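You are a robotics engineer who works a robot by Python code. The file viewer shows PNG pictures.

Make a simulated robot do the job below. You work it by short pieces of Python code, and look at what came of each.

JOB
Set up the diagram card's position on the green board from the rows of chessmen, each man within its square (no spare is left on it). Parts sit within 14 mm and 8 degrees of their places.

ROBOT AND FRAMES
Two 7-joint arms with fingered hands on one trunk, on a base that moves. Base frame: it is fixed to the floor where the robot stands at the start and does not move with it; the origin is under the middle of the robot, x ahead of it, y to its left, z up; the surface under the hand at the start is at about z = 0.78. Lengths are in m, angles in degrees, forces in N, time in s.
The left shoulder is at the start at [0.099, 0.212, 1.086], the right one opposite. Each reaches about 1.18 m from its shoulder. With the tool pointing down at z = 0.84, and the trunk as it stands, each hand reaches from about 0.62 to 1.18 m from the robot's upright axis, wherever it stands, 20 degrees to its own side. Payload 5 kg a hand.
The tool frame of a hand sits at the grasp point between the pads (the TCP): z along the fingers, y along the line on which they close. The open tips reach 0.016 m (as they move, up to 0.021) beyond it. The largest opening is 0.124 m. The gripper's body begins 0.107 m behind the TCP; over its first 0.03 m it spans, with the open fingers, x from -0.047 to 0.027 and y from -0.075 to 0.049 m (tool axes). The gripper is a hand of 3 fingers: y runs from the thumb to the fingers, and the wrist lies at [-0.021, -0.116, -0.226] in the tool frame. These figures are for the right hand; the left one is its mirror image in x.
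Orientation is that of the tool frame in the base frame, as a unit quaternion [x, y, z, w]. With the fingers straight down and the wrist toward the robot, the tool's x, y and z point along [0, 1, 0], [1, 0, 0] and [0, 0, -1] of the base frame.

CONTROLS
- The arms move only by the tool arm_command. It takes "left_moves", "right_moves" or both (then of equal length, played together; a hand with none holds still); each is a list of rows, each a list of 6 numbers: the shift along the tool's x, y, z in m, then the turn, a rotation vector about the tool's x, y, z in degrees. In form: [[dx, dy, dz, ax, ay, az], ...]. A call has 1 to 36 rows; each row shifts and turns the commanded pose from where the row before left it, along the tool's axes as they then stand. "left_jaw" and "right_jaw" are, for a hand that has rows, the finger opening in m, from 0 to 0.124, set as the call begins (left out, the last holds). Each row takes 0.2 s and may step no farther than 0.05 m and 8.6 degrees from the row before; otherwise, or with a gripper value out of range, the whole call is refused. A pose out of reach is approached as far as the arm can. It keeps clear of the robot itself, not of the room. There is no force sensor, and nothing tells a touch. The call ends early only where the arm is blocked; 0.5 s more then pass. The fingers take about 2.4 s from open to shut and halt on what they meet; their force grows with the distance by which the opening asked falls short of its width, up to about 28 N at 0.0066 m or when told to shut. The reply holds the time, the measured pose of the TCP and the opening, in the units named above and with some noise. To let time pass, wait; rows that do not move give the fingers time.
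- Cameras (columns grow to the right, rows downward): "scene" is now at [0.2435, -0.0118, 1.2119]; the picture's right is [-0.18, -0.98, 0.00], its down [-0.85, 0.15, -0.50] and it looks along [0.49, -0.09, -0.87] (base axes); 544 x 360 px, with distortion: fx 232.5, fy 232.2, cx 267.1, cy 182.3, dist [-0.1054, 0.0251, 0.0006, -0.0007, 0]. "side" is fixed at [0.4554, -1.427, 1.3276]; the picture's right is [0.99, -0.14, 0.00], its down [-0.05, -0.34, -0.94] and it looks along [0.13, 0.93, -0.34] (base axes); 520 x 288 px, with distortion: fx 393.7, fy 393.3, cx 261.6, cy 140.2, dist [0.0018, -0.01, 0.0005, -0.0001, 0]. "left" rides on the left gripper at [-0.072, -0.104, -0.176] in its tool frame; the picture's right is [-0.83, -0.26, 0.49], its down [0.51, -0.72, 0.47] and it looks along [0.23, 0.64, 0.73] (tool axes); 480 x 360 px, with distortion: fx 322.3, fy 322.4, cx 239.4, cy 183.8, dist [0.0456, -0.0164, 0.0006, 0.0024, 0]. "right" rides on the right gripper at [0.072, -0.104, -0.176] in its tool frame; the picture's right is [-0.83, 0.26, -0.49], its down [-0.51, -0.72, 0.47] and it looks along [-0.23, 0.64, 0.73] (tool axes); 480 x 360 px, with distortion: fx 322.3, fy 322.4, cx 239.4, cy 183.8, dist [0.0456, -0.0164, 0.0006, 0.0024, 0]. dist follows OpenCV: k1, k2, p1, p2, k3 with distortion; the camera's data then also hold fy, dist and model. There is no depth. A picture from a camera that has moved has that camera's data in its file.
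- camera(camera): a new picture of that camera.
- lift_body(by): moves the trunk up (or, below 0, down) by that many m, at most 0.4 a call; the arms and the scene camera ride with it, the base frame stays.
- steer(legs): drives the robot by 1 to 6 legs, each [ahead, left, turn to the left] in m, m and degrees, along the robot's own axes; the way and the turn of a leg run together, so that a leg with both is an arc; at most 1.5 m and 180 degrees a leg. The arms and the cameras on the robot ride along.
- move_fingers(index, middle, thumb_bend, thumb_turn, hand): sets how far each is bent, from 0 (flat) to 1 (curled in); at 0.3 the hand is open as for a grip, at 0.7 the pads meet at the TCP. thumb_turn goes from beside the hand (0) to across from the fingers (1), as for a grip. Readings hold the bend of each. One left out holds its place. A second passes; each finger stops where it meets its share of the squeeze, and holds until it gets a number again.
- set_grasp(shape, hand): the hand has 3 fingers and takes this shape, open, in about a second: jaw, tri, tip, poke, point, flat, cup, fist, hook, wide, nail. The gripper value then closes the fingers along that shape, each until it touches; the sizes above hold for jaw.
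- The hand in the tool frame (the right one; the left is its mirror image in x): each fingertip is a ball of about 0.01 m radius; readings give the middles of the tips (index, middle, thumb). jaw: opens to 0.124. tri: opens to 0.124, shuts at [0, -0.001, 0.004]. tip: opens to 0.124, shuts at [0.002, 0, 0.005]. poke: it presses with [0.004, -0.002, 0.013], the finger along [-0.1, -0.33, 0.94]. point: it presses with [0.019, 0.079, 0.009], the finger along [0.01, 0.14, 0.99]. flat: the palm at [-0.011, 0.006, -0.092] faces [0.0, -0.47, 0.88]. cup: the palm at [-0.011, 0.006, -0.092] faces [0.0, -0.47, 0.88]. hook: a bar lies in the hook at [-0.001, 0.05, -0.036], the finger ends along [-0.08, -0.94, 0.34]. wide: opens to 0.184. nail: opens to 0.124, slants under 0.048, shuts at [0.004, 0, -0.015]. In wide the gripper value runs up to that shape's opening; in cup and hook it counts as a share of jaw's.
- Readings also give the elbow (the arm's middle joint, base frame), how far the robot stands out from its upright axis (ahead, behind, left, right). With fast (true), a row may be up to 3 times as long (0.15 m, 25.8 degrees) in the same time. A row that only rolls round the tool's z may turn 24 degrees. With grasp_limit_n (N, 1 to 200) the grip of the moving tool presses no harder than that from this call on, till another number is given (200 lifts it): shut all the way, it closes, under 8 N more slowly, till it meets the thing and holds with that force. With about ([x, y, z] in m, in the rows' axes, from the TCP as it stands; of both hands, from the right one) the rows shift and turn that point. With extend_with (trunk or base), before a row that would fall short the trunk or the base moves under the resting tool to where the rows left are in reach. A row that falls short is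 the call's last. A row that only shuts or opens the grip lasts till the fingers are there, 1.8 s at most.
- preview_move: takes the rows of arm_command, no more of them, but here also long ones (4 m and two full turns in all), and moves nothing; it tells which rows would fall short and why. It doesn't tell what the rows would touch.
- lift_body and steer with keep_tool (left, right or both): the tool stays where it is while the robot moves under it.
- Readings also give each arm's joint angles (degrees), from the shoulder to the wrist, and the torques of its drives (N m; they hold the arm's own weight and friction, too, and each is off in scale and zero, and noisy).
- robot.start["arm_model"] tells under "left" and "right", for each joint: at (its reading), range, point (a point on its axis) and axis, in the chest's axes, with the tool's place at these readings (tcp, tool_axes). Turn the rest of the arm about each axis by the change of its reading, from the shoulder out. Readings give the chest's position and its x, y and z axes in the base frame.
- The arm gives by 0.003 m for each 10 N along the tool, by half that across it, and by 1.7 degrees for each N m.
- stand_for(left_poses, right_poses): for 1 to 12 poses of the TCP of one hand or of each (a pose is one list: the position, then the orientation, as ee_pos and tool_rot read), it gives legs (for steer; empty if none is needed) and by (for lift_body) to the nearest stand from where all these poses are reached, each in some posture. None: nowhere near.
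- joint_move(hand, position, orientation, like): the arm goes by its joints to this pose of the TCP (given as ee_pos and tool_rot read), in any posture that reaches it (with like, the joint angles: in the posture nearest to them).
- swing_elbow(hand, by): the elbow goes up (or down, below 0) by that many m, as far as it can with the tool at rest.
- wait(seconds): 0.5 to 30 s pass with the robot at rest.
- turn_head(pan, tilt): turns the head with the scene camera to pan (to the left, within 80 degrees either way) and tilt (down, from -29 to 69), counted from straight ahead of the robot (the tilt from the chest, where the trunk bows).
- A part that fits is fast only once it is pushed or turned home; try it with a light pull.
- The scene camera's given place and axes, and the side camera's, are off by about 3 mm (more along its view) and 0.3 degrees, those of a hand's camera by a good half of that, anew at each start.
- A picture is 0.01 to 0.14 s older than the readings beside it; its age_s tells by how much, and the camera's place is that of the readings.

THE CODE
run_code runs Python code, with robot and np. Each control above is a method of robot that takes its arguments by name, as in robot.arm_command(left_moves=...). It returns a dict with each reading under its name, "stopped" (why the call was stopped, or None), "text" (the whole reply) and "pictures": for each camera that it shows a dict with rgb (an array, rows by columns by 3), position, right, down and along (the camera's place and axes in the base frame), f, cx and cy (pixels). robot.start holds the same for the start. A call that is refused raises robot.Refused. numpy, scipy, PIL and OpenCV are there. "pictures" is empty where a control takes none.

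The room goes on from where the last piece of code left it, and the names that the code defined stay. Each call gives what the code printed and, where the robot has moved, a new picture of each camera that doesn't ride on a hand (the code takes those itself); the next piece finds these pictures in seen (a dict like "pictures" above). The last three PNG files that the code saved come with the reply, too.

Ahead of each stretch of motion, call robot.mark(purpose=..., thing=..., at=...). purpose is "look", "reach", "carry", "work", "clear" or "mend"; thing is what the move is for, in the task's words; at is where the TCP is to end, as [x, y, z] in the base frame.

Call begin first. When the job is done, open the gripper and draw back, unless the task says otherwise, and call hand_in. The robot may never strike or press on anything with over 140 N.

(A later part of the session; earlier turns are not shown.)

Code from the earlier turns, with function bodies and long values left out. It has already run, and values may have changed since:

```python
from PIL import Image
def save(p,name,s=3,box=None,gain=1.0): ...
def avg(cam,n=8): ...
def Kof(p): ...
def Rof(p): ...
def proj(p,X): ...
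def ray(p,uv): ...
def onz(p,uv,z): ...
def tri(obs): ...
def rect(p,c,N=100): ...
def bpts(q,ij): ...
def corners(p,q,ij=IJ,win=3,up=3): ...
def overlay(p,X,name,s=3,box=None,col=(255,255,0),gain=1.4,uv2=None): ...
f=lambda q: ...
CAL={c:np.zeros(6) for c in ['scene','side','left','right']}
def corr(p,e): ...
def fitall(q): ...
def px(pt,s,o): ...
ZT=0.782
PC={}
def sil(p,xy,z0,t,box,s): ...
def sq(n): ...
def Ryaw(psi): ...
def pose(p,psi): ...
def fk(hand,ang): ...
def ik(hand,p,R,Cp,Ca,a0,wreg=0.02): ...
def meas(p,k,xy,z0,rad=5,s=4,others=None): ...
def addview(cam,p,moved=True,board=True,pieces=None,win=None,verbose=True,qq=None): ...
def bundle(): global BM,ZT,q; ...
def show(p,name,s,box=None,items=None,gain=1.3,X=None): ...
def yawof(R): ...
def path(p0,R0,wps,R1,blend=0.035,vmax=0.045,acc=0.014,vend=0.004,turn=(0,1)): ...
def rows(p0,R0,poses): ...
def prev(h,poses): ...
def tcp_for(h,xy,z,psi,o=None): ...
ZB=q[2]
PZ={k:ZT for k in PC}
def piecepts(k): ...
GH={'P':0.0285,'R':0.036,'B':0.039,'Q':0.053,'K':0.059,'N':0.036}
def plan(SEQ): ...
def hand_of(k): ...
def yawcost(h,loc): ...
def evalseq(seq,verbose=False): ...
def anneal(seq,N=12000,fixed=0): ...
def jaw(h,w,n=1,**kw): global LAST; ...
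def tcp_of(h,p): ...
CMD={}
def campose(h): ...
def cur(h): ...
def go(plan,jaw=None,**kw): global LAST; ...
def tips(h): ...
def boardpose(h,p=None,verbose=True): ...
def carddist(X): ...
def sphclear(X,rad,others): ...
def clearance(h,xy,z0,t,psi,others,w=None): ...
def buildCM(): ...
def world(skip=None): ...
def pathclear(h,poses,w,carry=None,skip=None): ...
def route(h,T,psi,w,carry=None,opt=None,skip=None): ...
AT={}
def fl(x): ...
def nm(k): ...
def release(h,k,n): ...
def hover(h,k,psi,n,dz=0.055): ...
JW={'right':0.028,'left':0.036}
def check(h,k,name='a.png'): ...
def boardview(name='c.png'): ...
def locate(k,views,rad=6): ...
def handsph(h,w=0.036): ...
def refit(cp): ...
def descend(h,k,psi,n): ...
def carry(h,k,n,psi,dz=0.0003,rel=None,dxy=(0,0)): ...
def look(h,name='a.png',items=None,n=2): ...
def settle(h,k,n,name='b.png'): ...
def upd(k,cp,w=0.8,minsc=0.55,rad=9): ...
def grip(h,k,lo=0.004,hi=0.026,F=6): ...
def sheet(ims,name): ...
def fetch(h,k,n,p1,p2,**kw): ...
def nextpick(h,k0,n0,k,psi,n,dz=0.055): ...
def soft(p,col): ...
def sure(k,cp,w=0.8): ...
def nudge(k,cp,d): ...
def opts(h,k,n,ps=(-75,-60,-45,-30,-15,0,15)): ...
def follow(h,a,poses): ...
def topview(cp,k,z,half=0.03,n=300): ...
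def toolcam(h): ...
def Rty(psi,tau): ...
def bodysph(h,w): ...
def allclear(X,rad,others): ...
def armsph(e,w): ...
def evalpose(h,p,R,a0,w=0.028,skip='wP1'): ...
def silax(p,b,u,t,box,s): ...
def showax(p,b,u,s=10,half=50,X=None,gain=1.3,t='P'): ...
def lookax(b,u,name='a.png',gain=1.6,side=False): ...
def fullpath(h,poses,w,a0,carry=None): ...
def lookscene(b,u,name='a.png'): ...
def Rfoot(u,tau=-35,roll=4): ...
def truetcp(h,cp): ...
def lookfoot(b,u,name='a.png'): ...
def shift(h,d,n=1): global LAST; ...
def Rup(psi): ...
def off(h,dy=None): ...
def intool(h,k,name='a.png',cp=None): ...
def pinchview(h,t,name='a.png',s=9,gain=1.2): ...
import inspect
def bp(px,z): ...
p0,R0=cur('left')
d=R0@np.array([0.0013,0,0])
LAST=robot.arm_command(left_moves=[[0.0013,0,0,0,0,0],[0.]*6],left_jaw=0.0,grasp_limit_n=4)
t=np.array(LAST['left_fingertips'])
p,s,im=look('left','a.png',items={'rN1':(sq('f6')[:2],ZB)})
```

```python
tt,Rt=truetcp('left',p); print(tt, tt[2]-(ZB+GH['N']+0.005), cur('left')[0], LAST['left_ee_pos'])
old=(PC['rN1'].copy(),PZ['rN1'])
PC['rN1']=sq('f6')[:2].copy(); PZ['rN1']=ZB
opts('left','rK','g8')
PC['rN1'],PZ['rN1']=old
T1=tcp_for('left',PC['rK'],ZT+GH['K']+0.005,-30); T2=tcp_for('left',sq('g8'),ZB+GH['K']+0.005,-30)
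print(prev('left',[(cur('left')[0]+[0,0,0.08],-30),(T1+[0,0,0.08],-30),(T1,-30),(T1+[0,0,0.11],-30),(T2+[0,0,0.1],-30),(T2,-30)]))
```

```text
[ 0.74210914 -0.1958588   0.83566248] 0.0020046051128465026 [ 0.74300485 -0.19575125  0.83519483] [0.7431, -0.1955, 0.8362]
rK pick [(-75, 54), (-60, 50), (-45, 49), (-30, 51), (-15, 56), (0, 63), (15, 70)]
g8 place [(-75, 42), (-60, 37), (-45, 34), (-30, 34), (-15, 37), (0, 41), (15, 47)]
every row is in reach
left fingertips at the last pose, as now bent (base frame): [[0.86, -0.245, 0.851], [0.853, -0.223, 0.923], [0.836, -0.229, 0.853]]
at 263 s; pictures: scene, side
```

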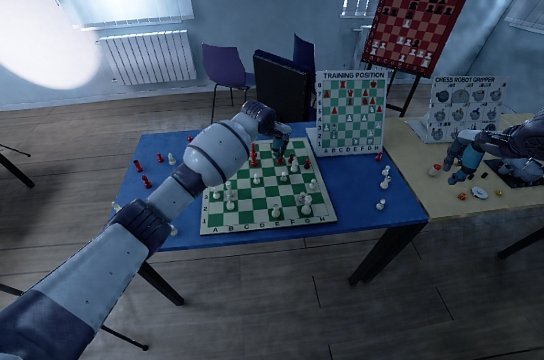

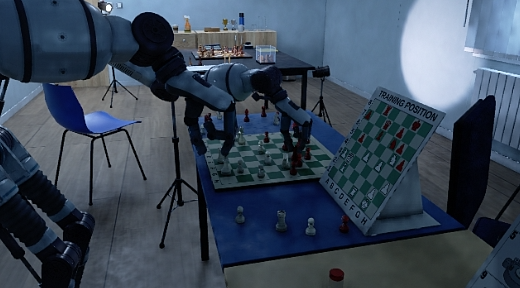

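```python
shift('left',np.array([0,0,-0.0017]))
cp=nextpick('left','rN1','f6','rK',-30,'g8',dz=0.05)
cp,m=intool('left','rK')
```

```text
263.8 [0.7443, -0.1971, 0.8353] 0.0106 [[-0.0025, 0.0139, 0.0051], [0.0133, -0.0035, -0.0665], [-0.0015, -0.0154, 0.0031]] 
t265.6 left jaw 0.0278 [[-0.0024, 0.0243, 0.0048], [0.0117, -0.004, -0.0593], [0.0003, -0.0249, 0.0032]] [0.7443, -0.1972, 0.8353] 
rN1 on f6 off mm [-0.2 -0.7] 0.6
via z 0.914
t268.9 left n14 err [1.7 0.8 1.1] [-0.4 -0.4  0.4] [-0.  -0.1 -0.2] open 0.0311 elb [0.3  0.28 1.08]
rK seen off by mm [-0.9  0.1] score 0.83
rK off [-0.9  0.1] [0.75 0.75] 0.83
at 269 s; pictures: scene, side, b.png, a.png
```

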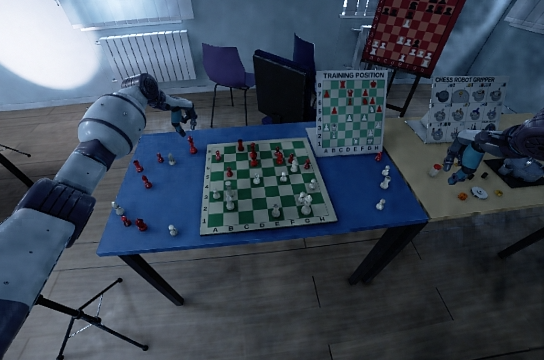

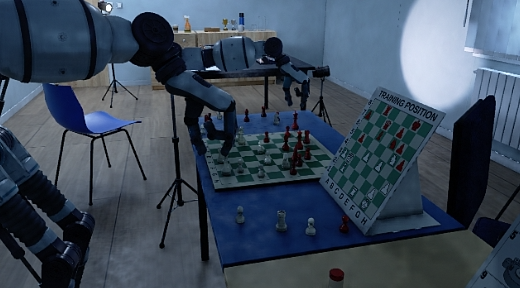

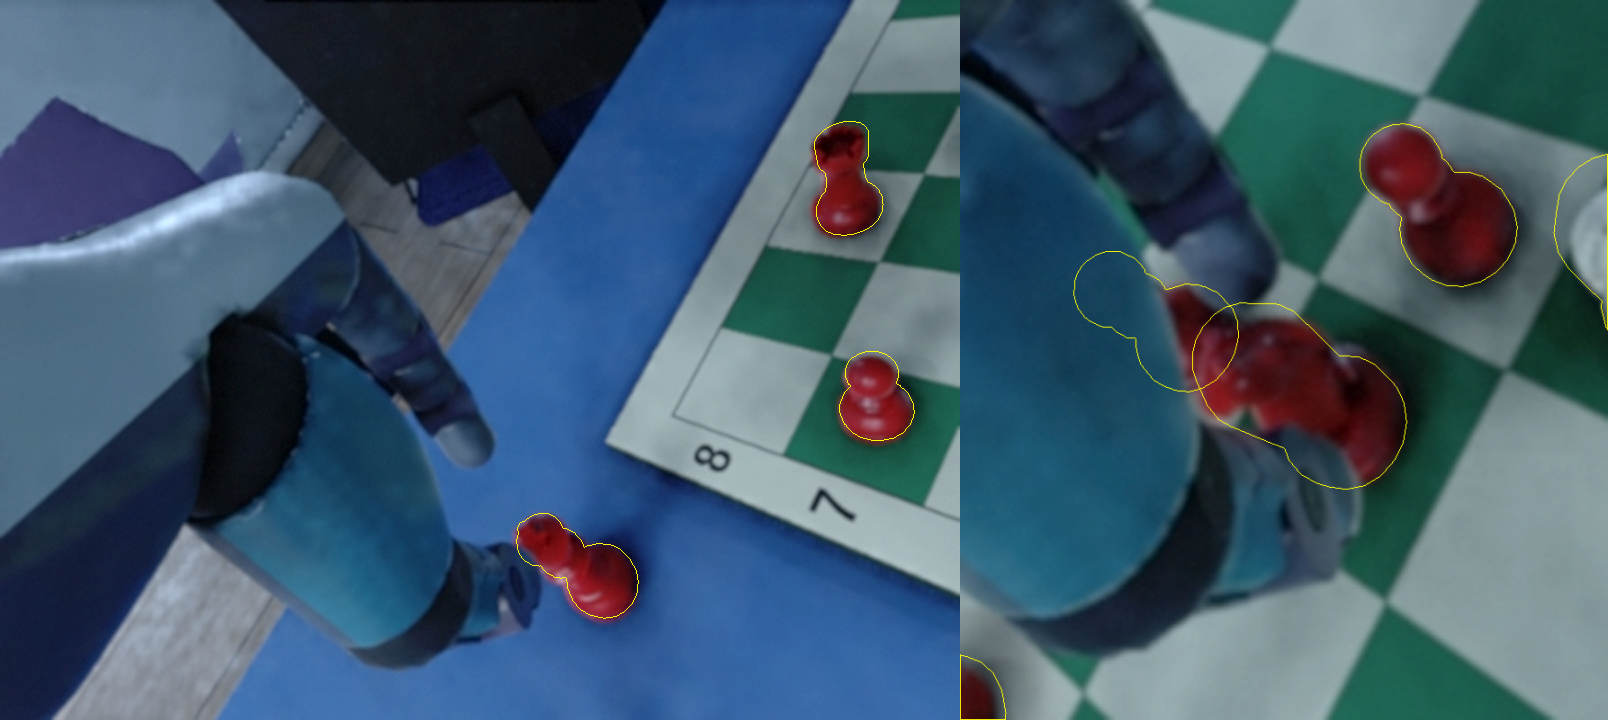

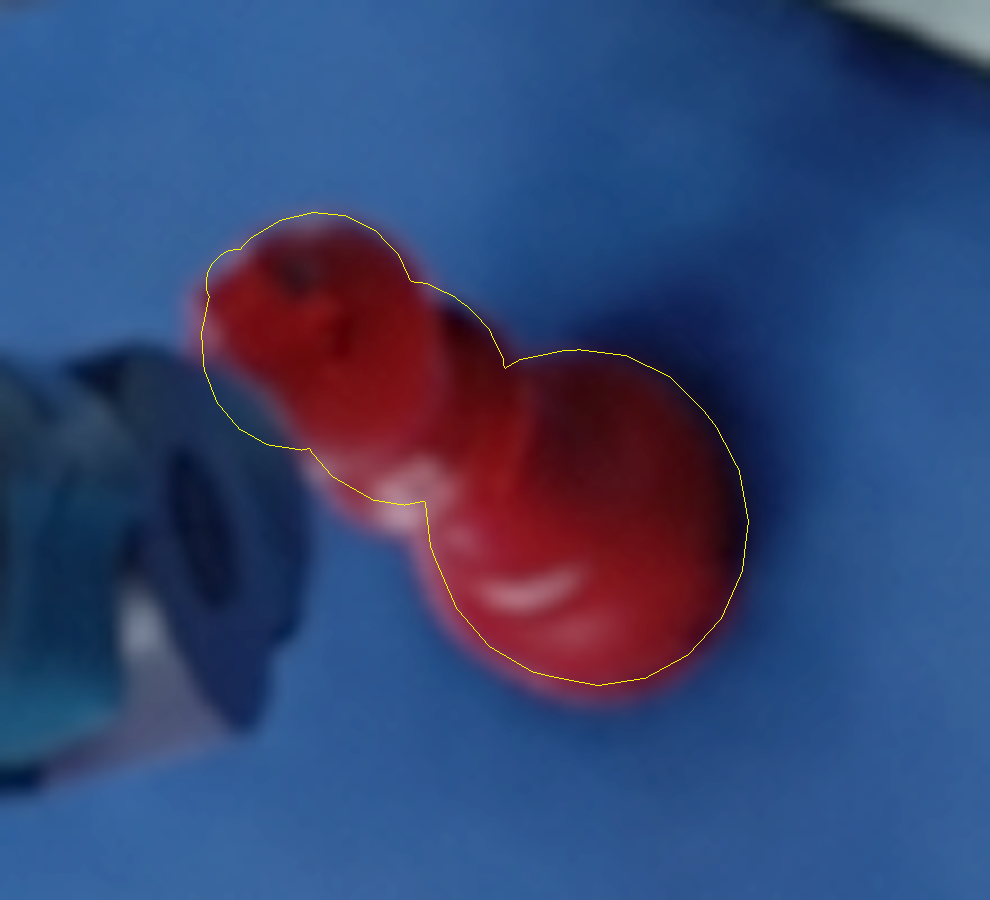

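```python
nudge('rK',cp,np.array([-0.3,1.5]))
descend('left','rK',-30,'g8')
tc,im=pinchview('left','K','a.png',s=8,gain=1.5)
```

```text
rK nudge [-0.5  1.1]
t270.1 left n4 err [ 0.1 -1.1  1.4] [-0.  -1.6  1.4] [0.  0.  0.1] open 0.0311 elb [0.29 0.27 1.06]
at 270 s; pictures: scene, side, a.png
```

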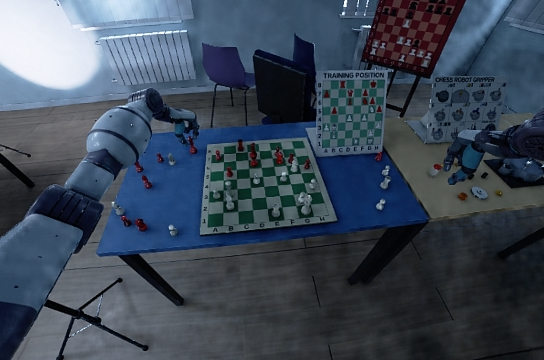

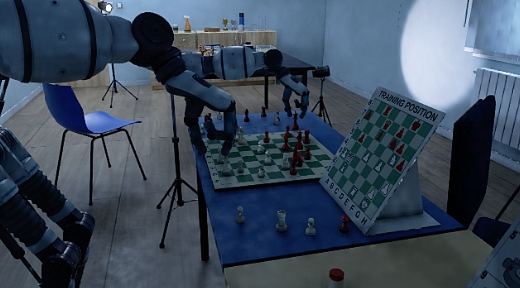

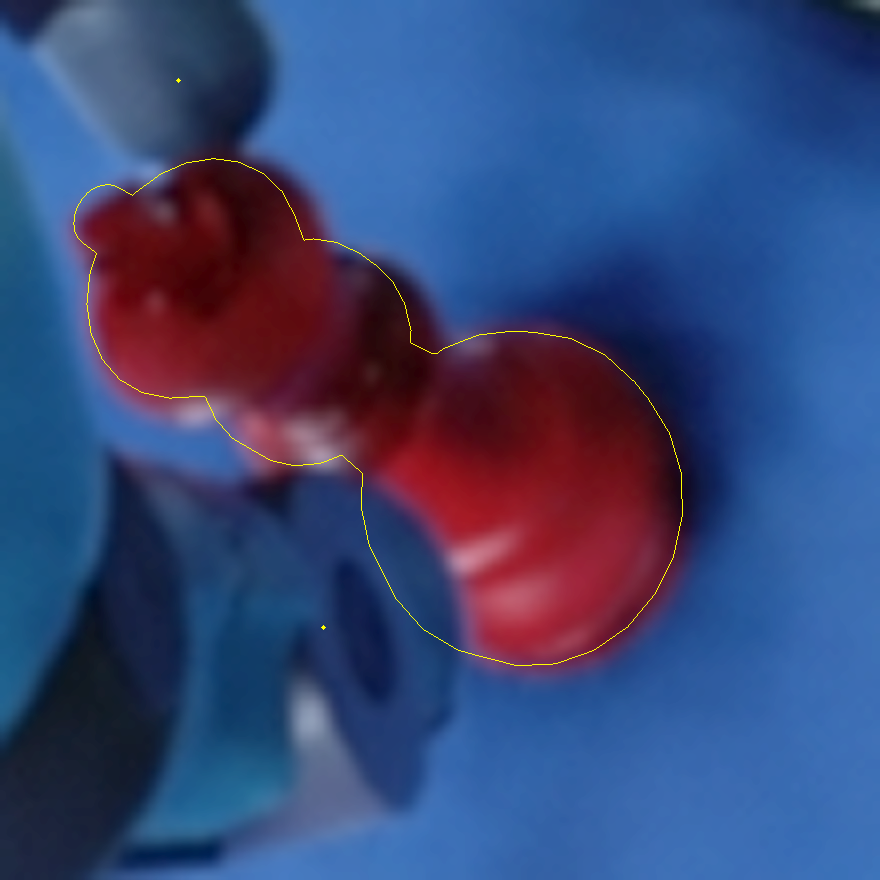

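```python
grip('left','rK',0.004,0.024,F=4)
tc,im=pinchview('left','K','a.png',s=8,gain=1.5)
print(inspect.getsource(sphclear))
S=handsph('left',0.032); T2=tcp_for('left',sq('g8'),ZB+GH['K']+0.005,-30)
W=T2+S[:,:3]@Ryaw(-30).T
print('hand y min',(W[:,1]-S[:,3]).min().round(3), 'x max',(W[:,0]+S[:,3]).max().round(3))
c=corr(avg('scene',4),CAL['scene']); show(c,'b.png',6,(270,55,400,175),items={})
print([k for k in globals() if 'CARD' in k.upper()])
```

```text
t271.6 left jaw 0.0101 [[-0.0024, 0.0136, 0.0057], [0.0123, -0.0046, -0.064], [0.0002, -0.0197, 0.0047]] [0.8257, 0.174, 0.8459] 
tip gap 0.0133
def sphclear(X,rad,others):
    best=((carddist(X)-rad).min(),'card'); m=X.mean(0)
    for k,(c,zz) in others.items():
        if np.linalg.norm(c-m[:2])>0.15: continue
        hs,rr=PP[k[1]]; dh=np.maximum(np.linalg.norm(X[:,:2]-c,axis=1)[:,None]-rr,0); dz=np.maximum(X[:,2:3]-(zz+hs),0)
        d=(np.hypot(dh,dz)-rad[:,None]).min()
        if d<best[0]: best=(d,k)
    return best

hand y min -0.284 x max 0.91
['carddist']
at 272 s; pictures: scene, side, a.png, b.png
```

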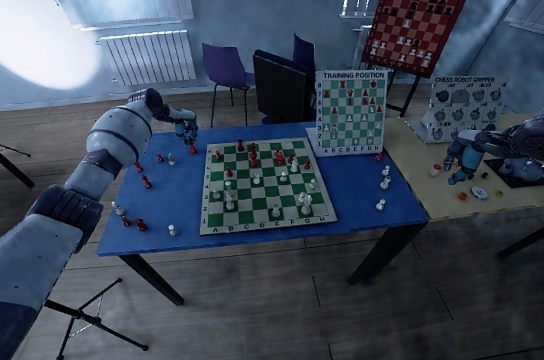

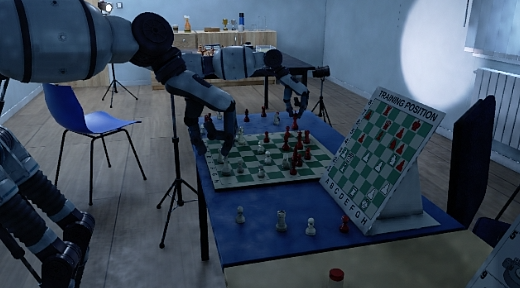

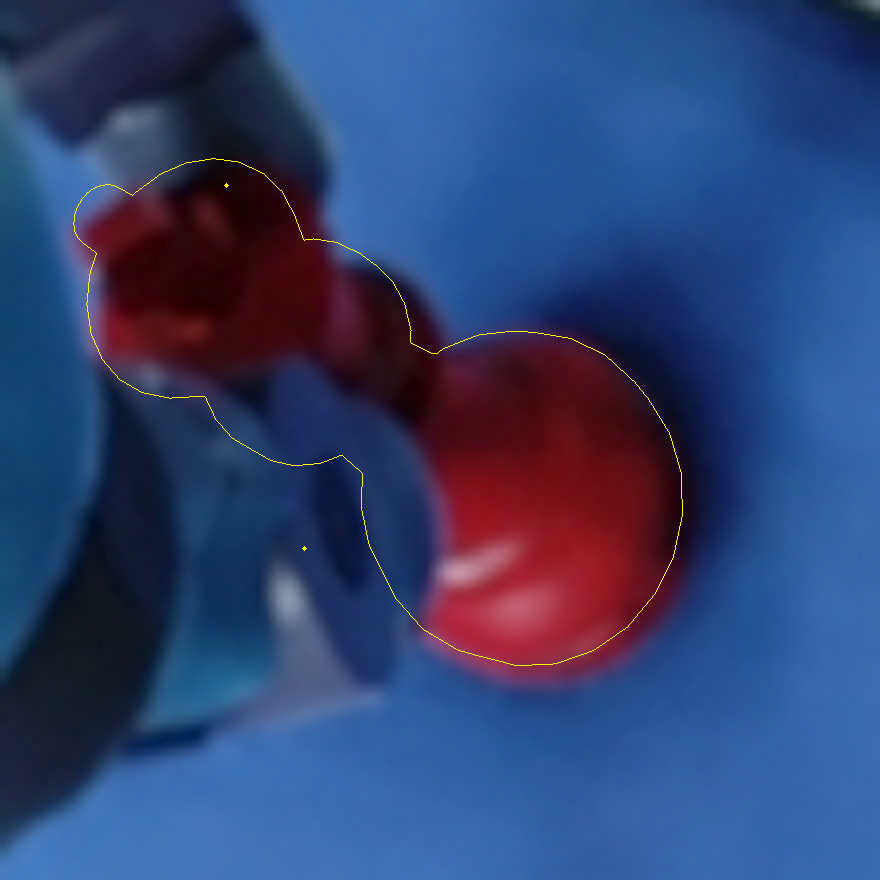

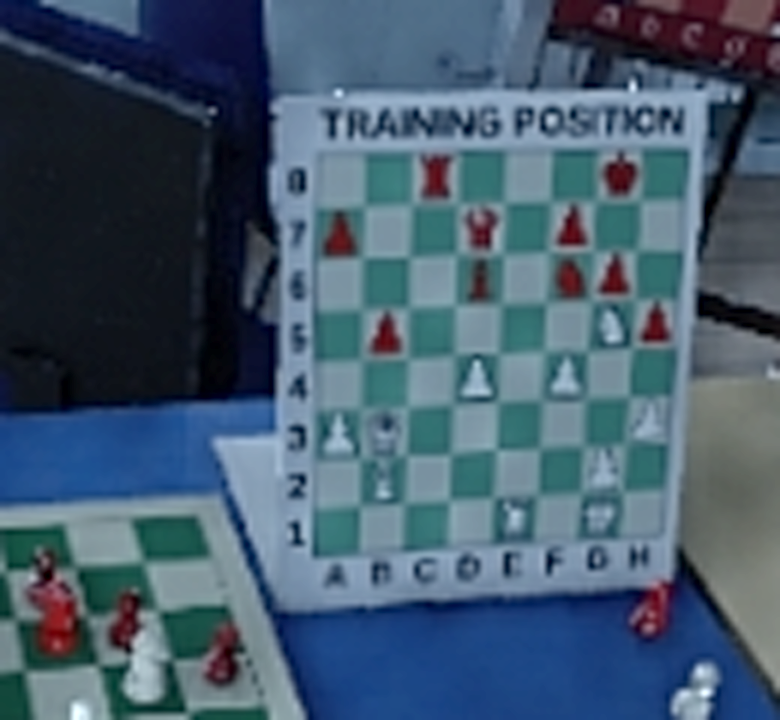

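```python
carry('left','rK','g8',-30,dz=0.0012,rel=np.array([-0.0004,-0.0007,0]))
t=np.array(LAST['left_fingertips']); print(t, t[0,1]-t[2,1]-0.02)
p,s,im=look('left','a.png',items={'rK':(sq('g8')[:2],ZB)})
tt,Rt=truetcp('left',p); print(tt, tt[2]-(ZB+GH['K']+0.005), cur('left')[0], LAST['left_ee_pos'])
tc,im=pinchview('left','K','b.png',s=8,gain=1.5)
```

```text
via z 0.94
t275.6 left n17 err [ 0.6  1.1 -0.8] [-0.9  1.1 -1.1] [0.  0.  0.1] open 0.0074 elb [0.36 0.03 1.09]
[[-0.0027  0.0103  0.0055]
 [ 0.0116 -0.0038 -0.0652]
 [-0.001  -0.016   0.0027]] 0.0063
[ 0.84896894 -0.23442935  0.85577746] 0.00011958855916249789 [ 0.84975186 -0.23512589  0.85647087] [0.8505, -0.2345, 0.8561]
at 276 s; pictures: scene, side, a.png, b.png
```

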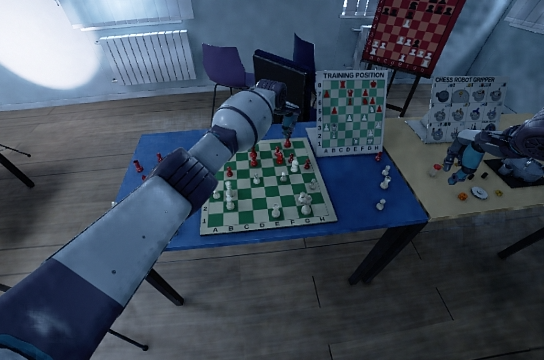

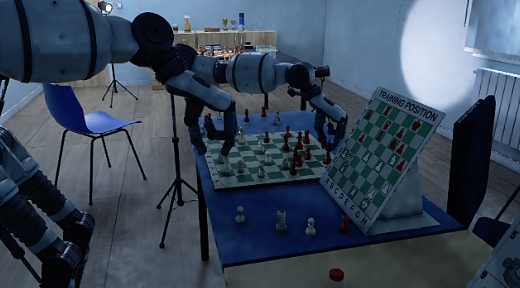

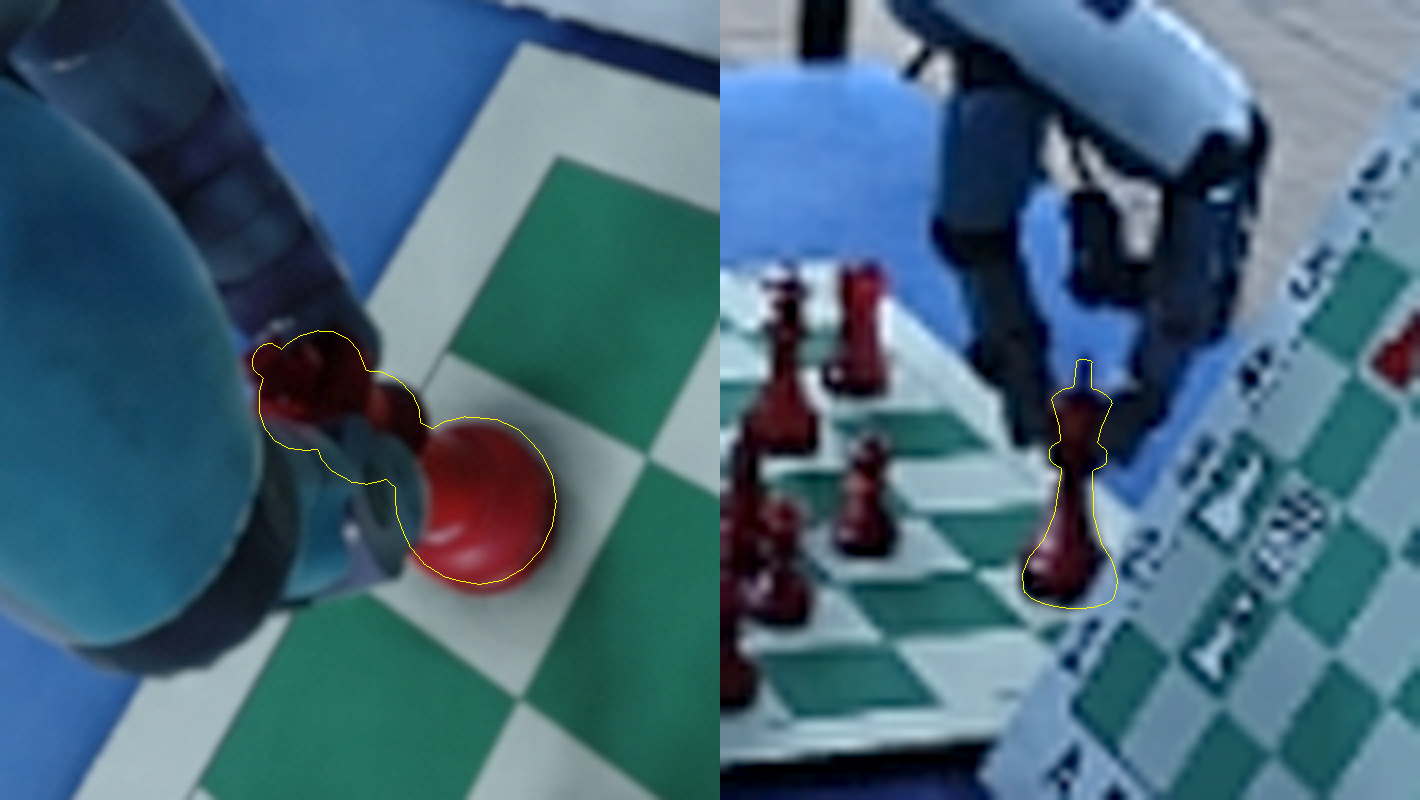

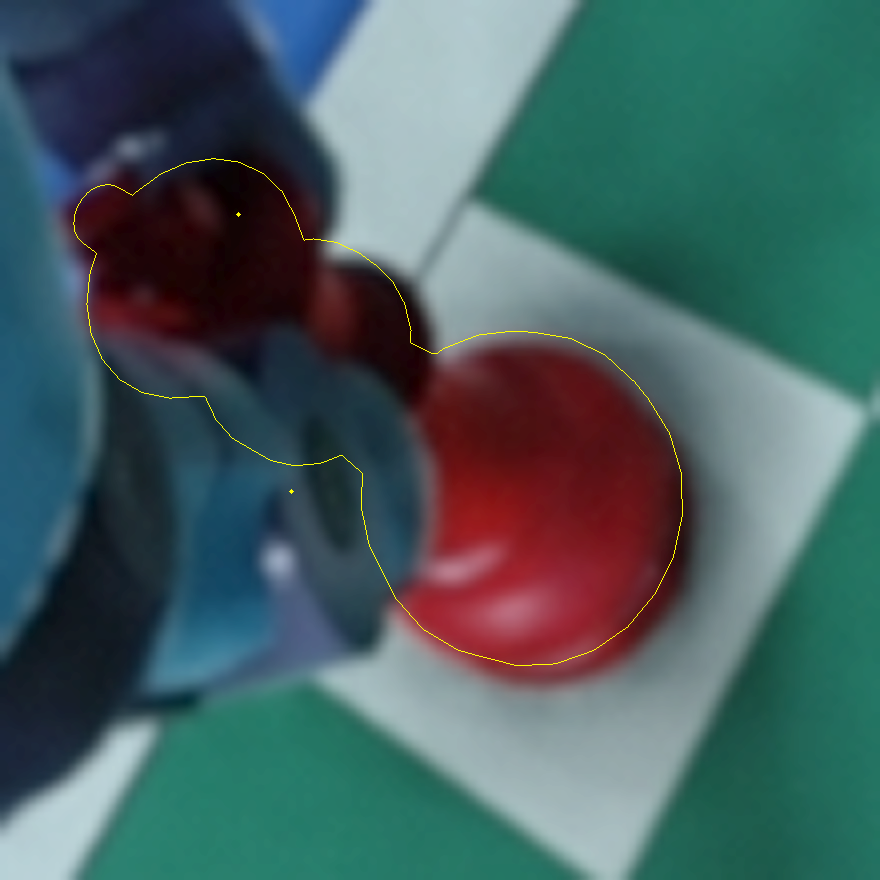

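```python
END=np.array([0.55,0.33,1.02])
p0,R0=cur('left')
print(prev('left',[(np.r_[p0[:2],0.98],-30),(END,0)]))
release('left','rK','g8'); im=settle('left','rK','g8',None)
Image.fromarray(im).save('b.png')
wps=[np.r_[p0[:2],0.985],END]; opt=dict(blend=0.05,turn=(0.25,0.95))
ps=[(p0,R0)]+path(p0,R0,wps,Ryaw(0),**opt); cl,fine=pathclear('left',ps,0.032)
print([(round(x[0]*1000),x[1]) for x in cl[::3]])
```

```text
every row is in reach
left fingertips at the last pose, as now bent (base frame): [[0.563, 0.326, 1.016], [0.548, 0.341, 1.087], [0.536, 0.329, 1.018]]
t277.3 left jaw 0.0306 [[-0.0018, 0.026, 0.0062], [0.0129, -0.0043, -0.0581], [-0.0004, -0.0268, 0.0042]] [0.8505, -0.2346, 0.8563] 
rK on g8 off mm [-2.1  1. ] 0.78
[(5, 'rK'), (5, 'rK'), (11, 'rK'), (22, 'rK'), (44, 'rK'), (69, 'rK'), (88, 'rK'), (102, 'rK'), (118, 'rK'), (119, 'rQ'), (120, 'rQ'), (120, 'rQ'), (127, 'rQ'), (141, 'rQ'), (155, 'rP2'), (160, 'rP3'), (165, 'rP3'), (175, 'rP3'), (190, 'rP3'), (204, 'wN1'), (196, 'rB1'), (184, 'rB1'), (173, 'rB1'), (166, 'rB1'), (165, 'rB1'), (166, 'rB1'), (168, 'rB1'), (170, 'rB1'), (170, 'wB2')]
at 277 s; pictures: scene, side, b.png
```

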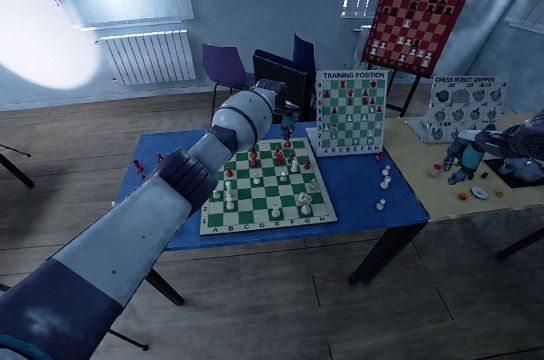

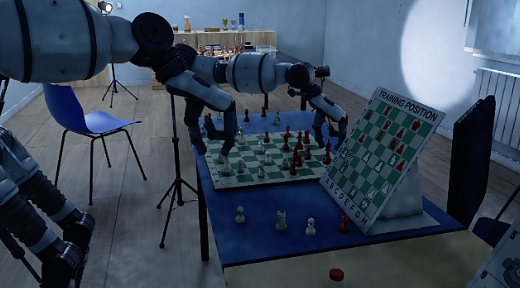

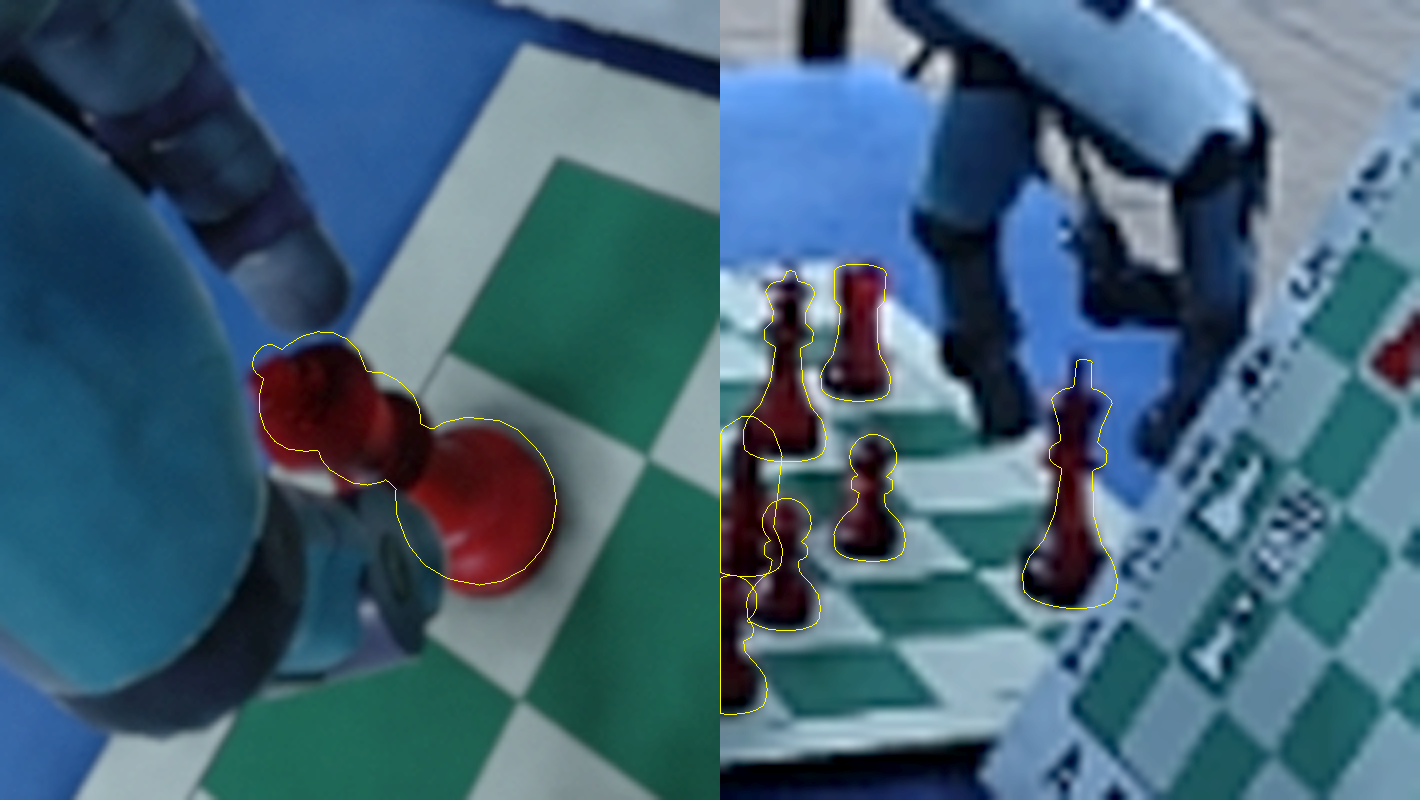

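```python
robot.mark(purpose='clear',thing='the green board, after the red king on g8',at=fl(END))
go({'left':(wps,0,opt)})
c=corr(avg('scene',8),CAL['scene']); s=corr(avg('side',8),CAL['side'])
show(c,'a.png',8,(190,120,350,245),gain=1.3)
show(c,'b.png',4,(80,50,420,270),items={},gain=1.3)
show(s,'c.png',8,(190,100,360,245),gain=1.8)
for k,n in AT.items():
    print(k,n,((PC[k]-sq(n)[:2])*1000).round(1))
```

```text
t281.9 left n21 err [ 1.8 -2.6  0.5] [ 0.6 -2.2  2.1] [-0.   0.2 -0.2] open 0.0306 elb [0.04 0.5  1.12]
rP8 h5 [ 9.8 -3.8]
rP2 b5 [0. 0.]
wP4 f4 [0. 0.]
wR2 e1 [0. 0.]
rP5 f7 [-3.4  0.9]
wP2 a3 [ 0.5 -2. ]
wP7 g2 [-3.   1.5]
rP3 a7 [ 1.9 -3.7]
rP7 g6 [-2.3  2.3]
wB1 b2 [0. 0.]
rB2 d6 [-1.7  2.8]
rR2 c8 [-3.   1.5]
wQ b3 [0. 0.]
rQ d7 [0. 0.]
wP6 h3 [3. 0.]
wK g1 [ 0.5 -3. ]
wP1 d4 [0. 0.]
wN2 g5 [0. 0.]
rN1 f6 [0. 0.]
rK g8 [0. 0.]
at 282 s; pictures: scene, side, a.png, b.png, c.png
```

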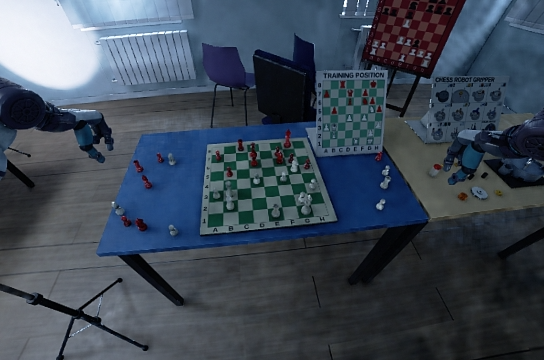

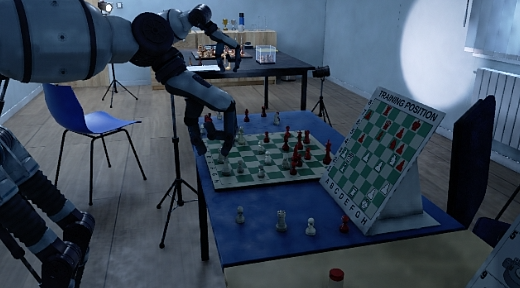

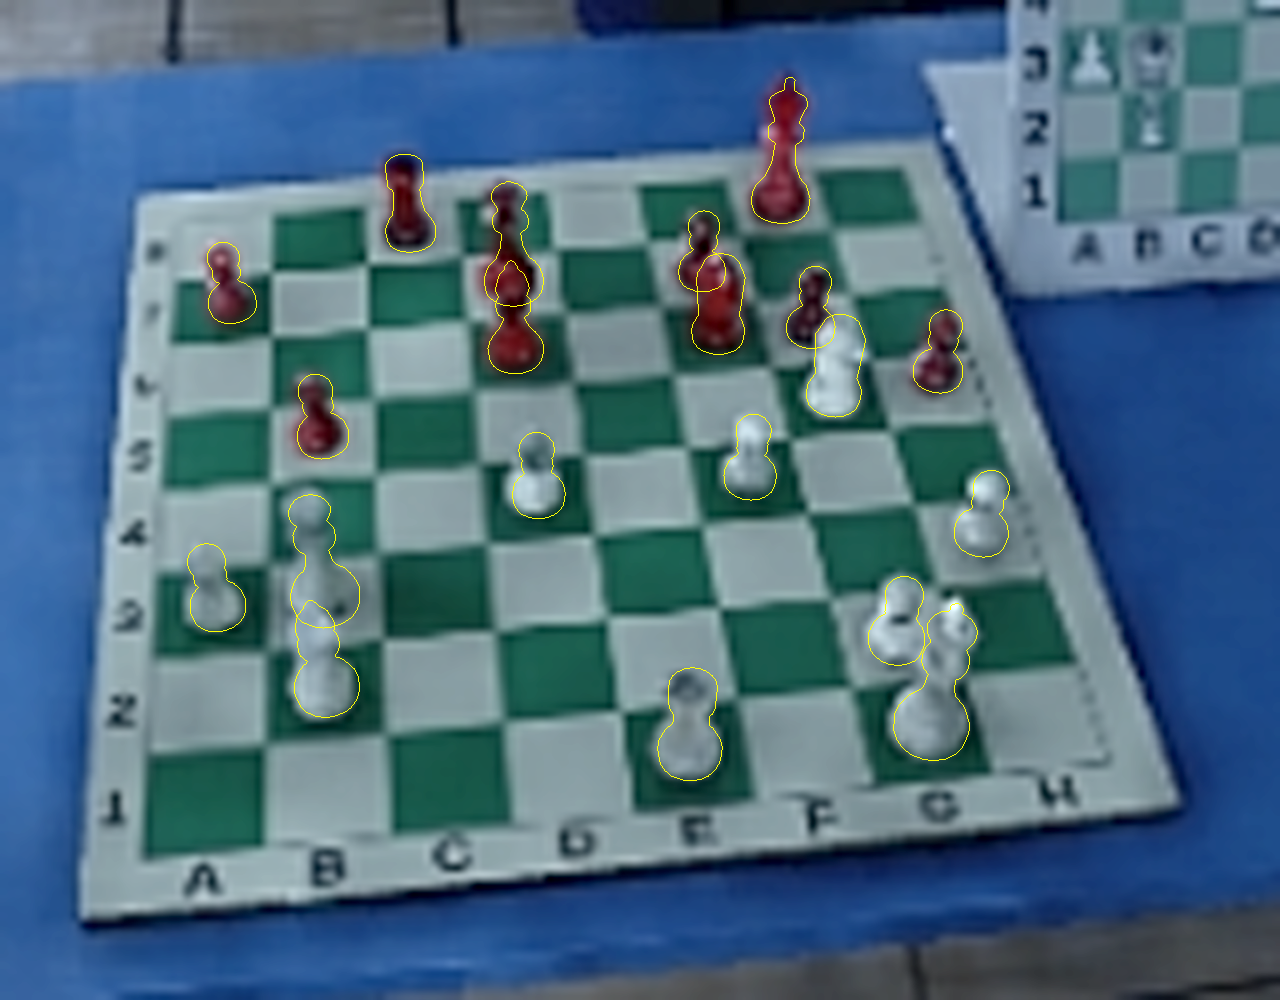

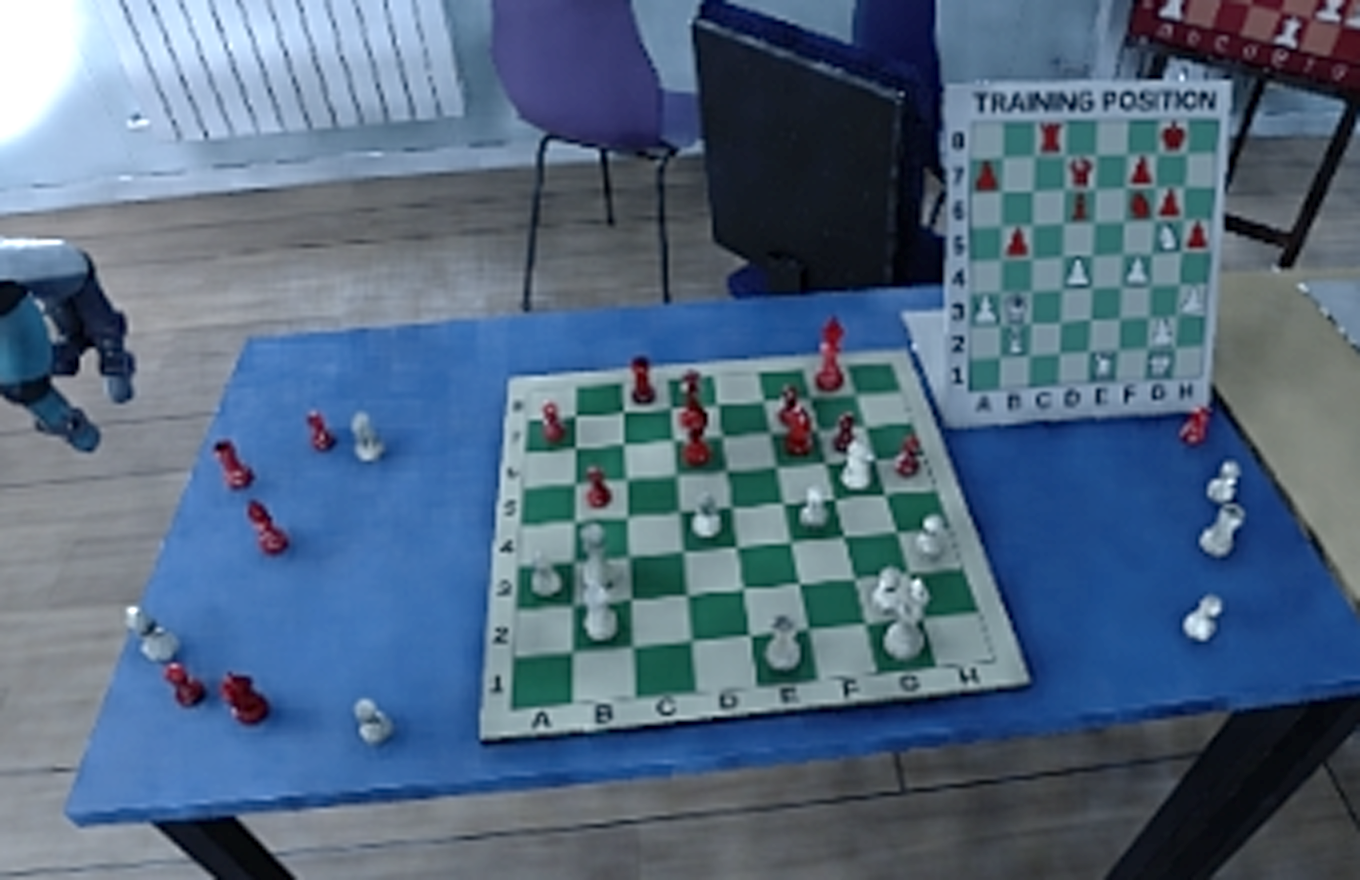

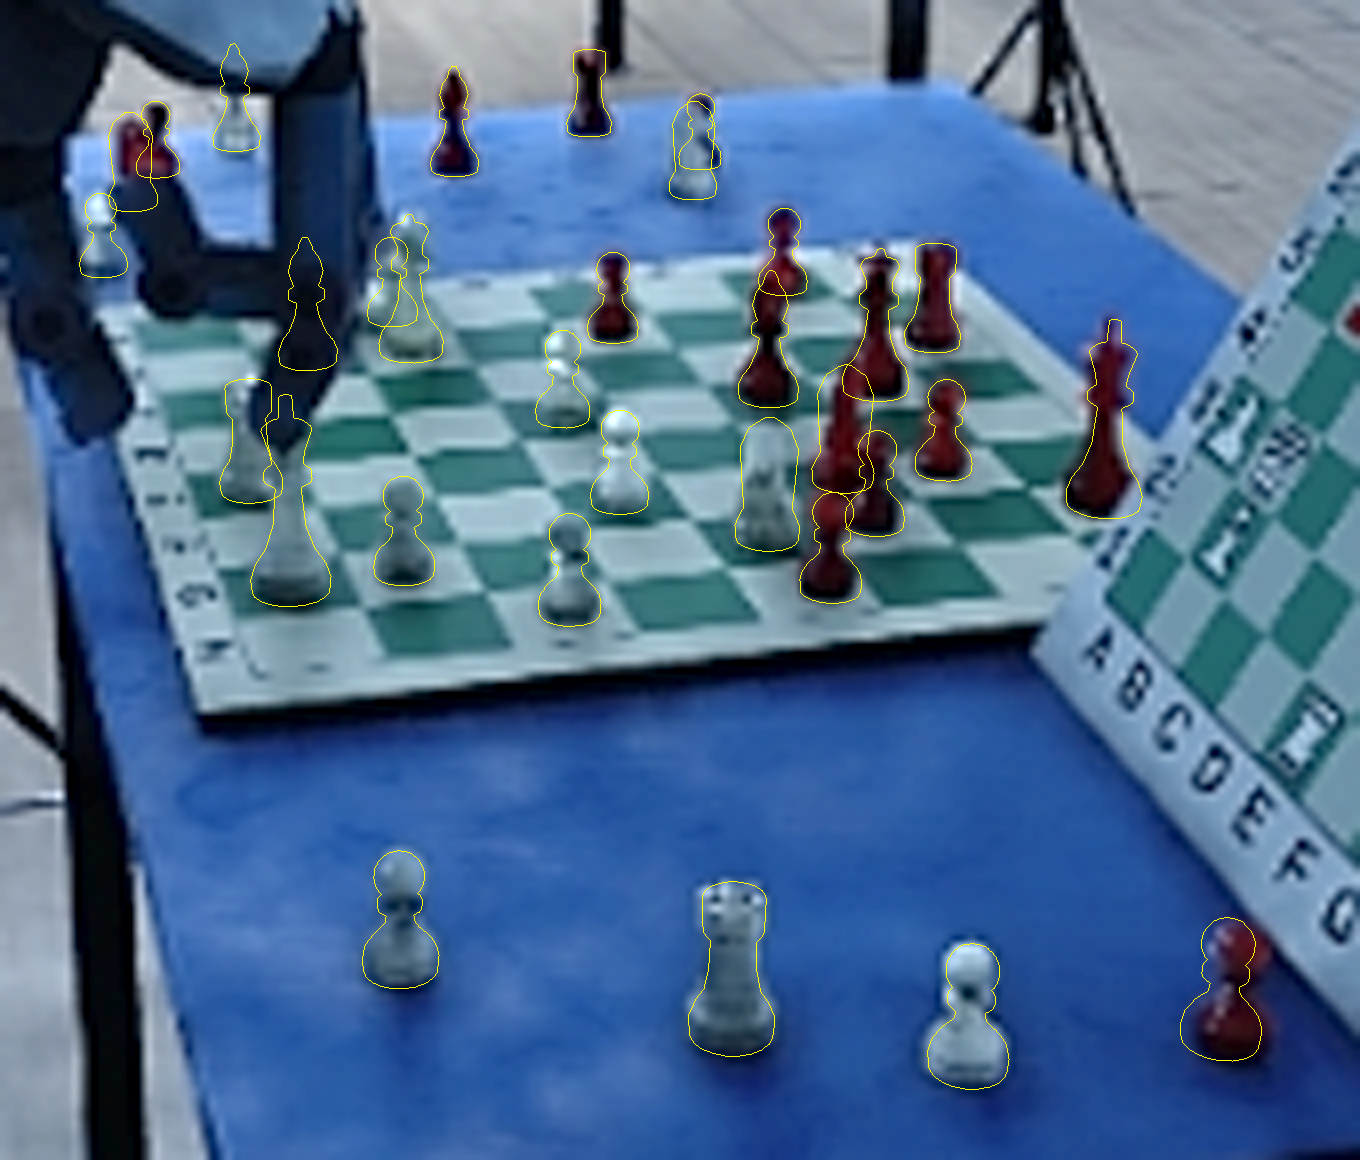

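```python
s=corr(avg('side',16),CAL['side'])
im=s['rgb'].astype(np.float32)
src=np.float32([[374,101],[433,121],[369,214],[328,175]])
a=show(s,None,8,(315,80,450,240),items={},gain=1.9)
Image.fromarray(a).save('a.png')
r_=corr(avg('right',4),CAL['right']); l_=corr(avg('left',4),CAL['left'])
Image.fromarray(np.hstack([show(l_,None,2,items={}),show(r_,None,2,items={})])).save('b.png')
```

```text
at 282 s; pictures: a.png, b.png
```

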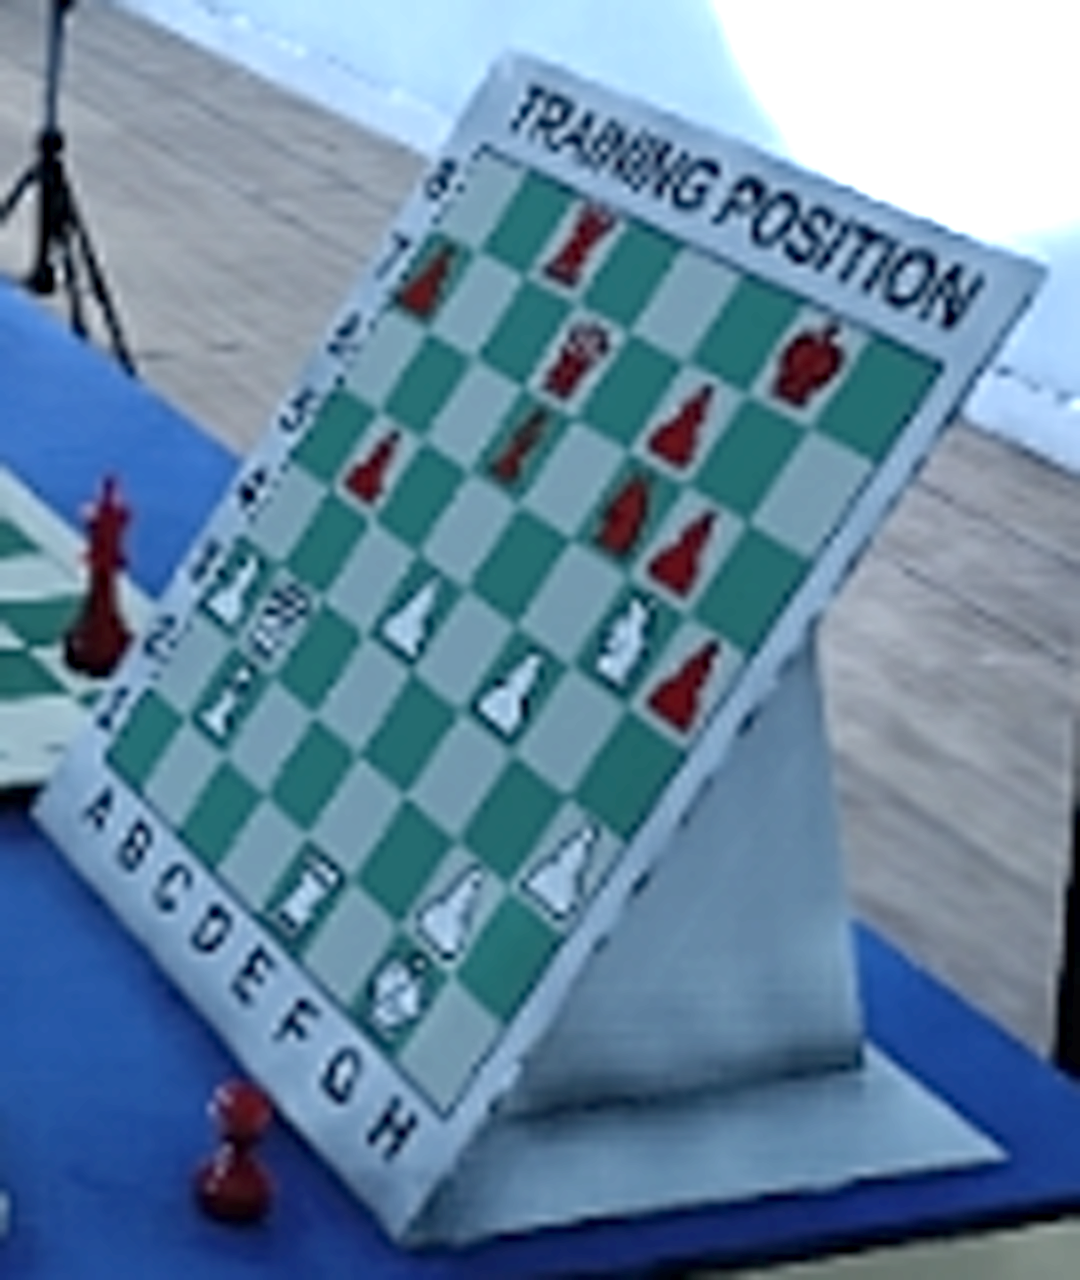

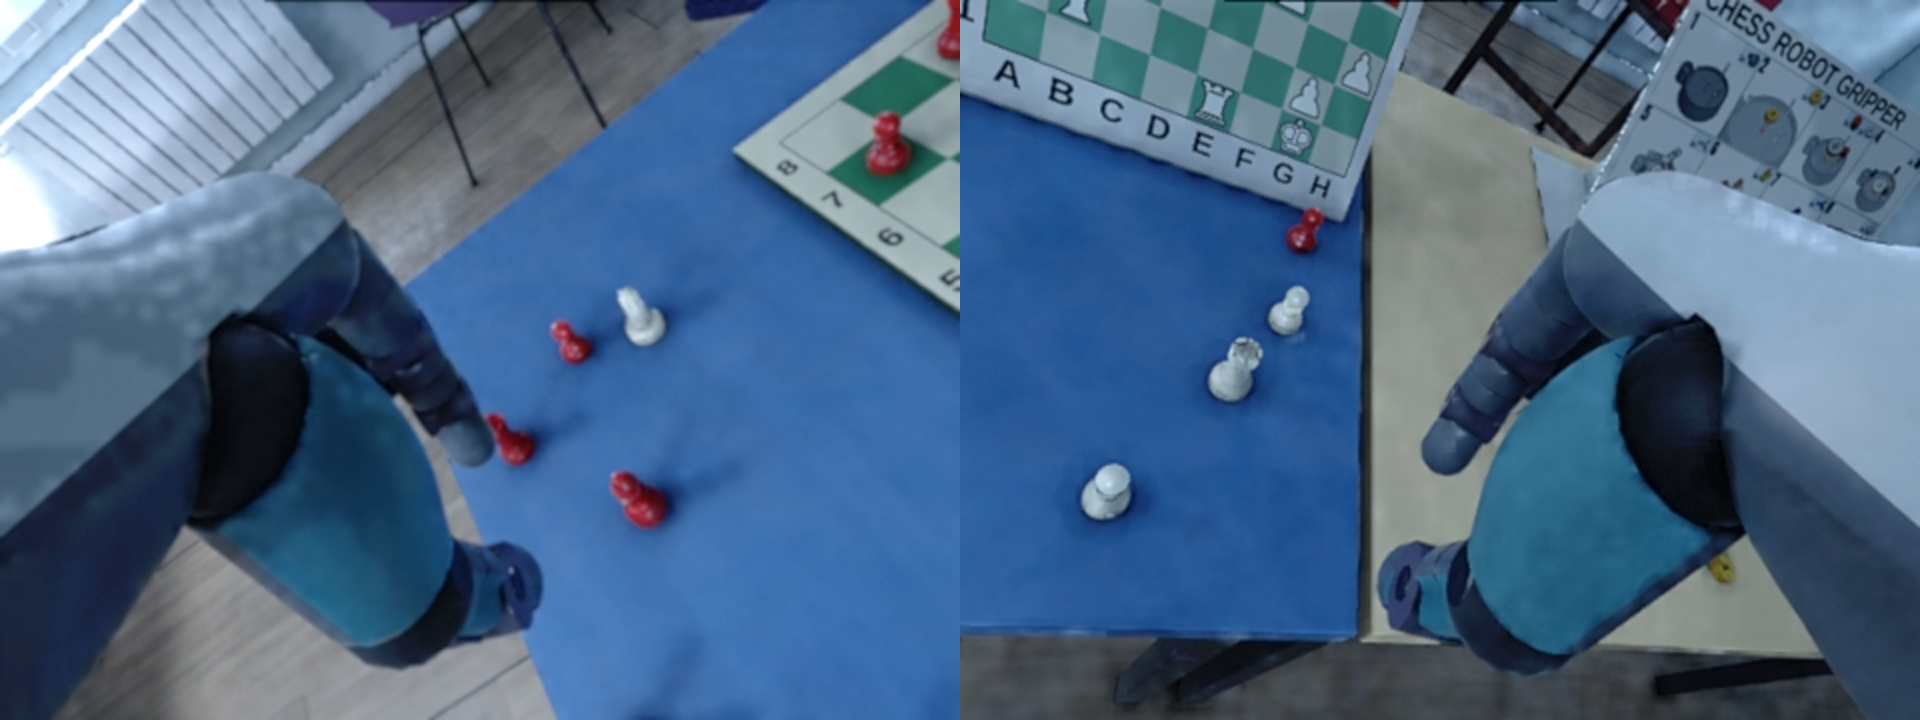

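Request:
hand_in()

```text
Handed in.
```

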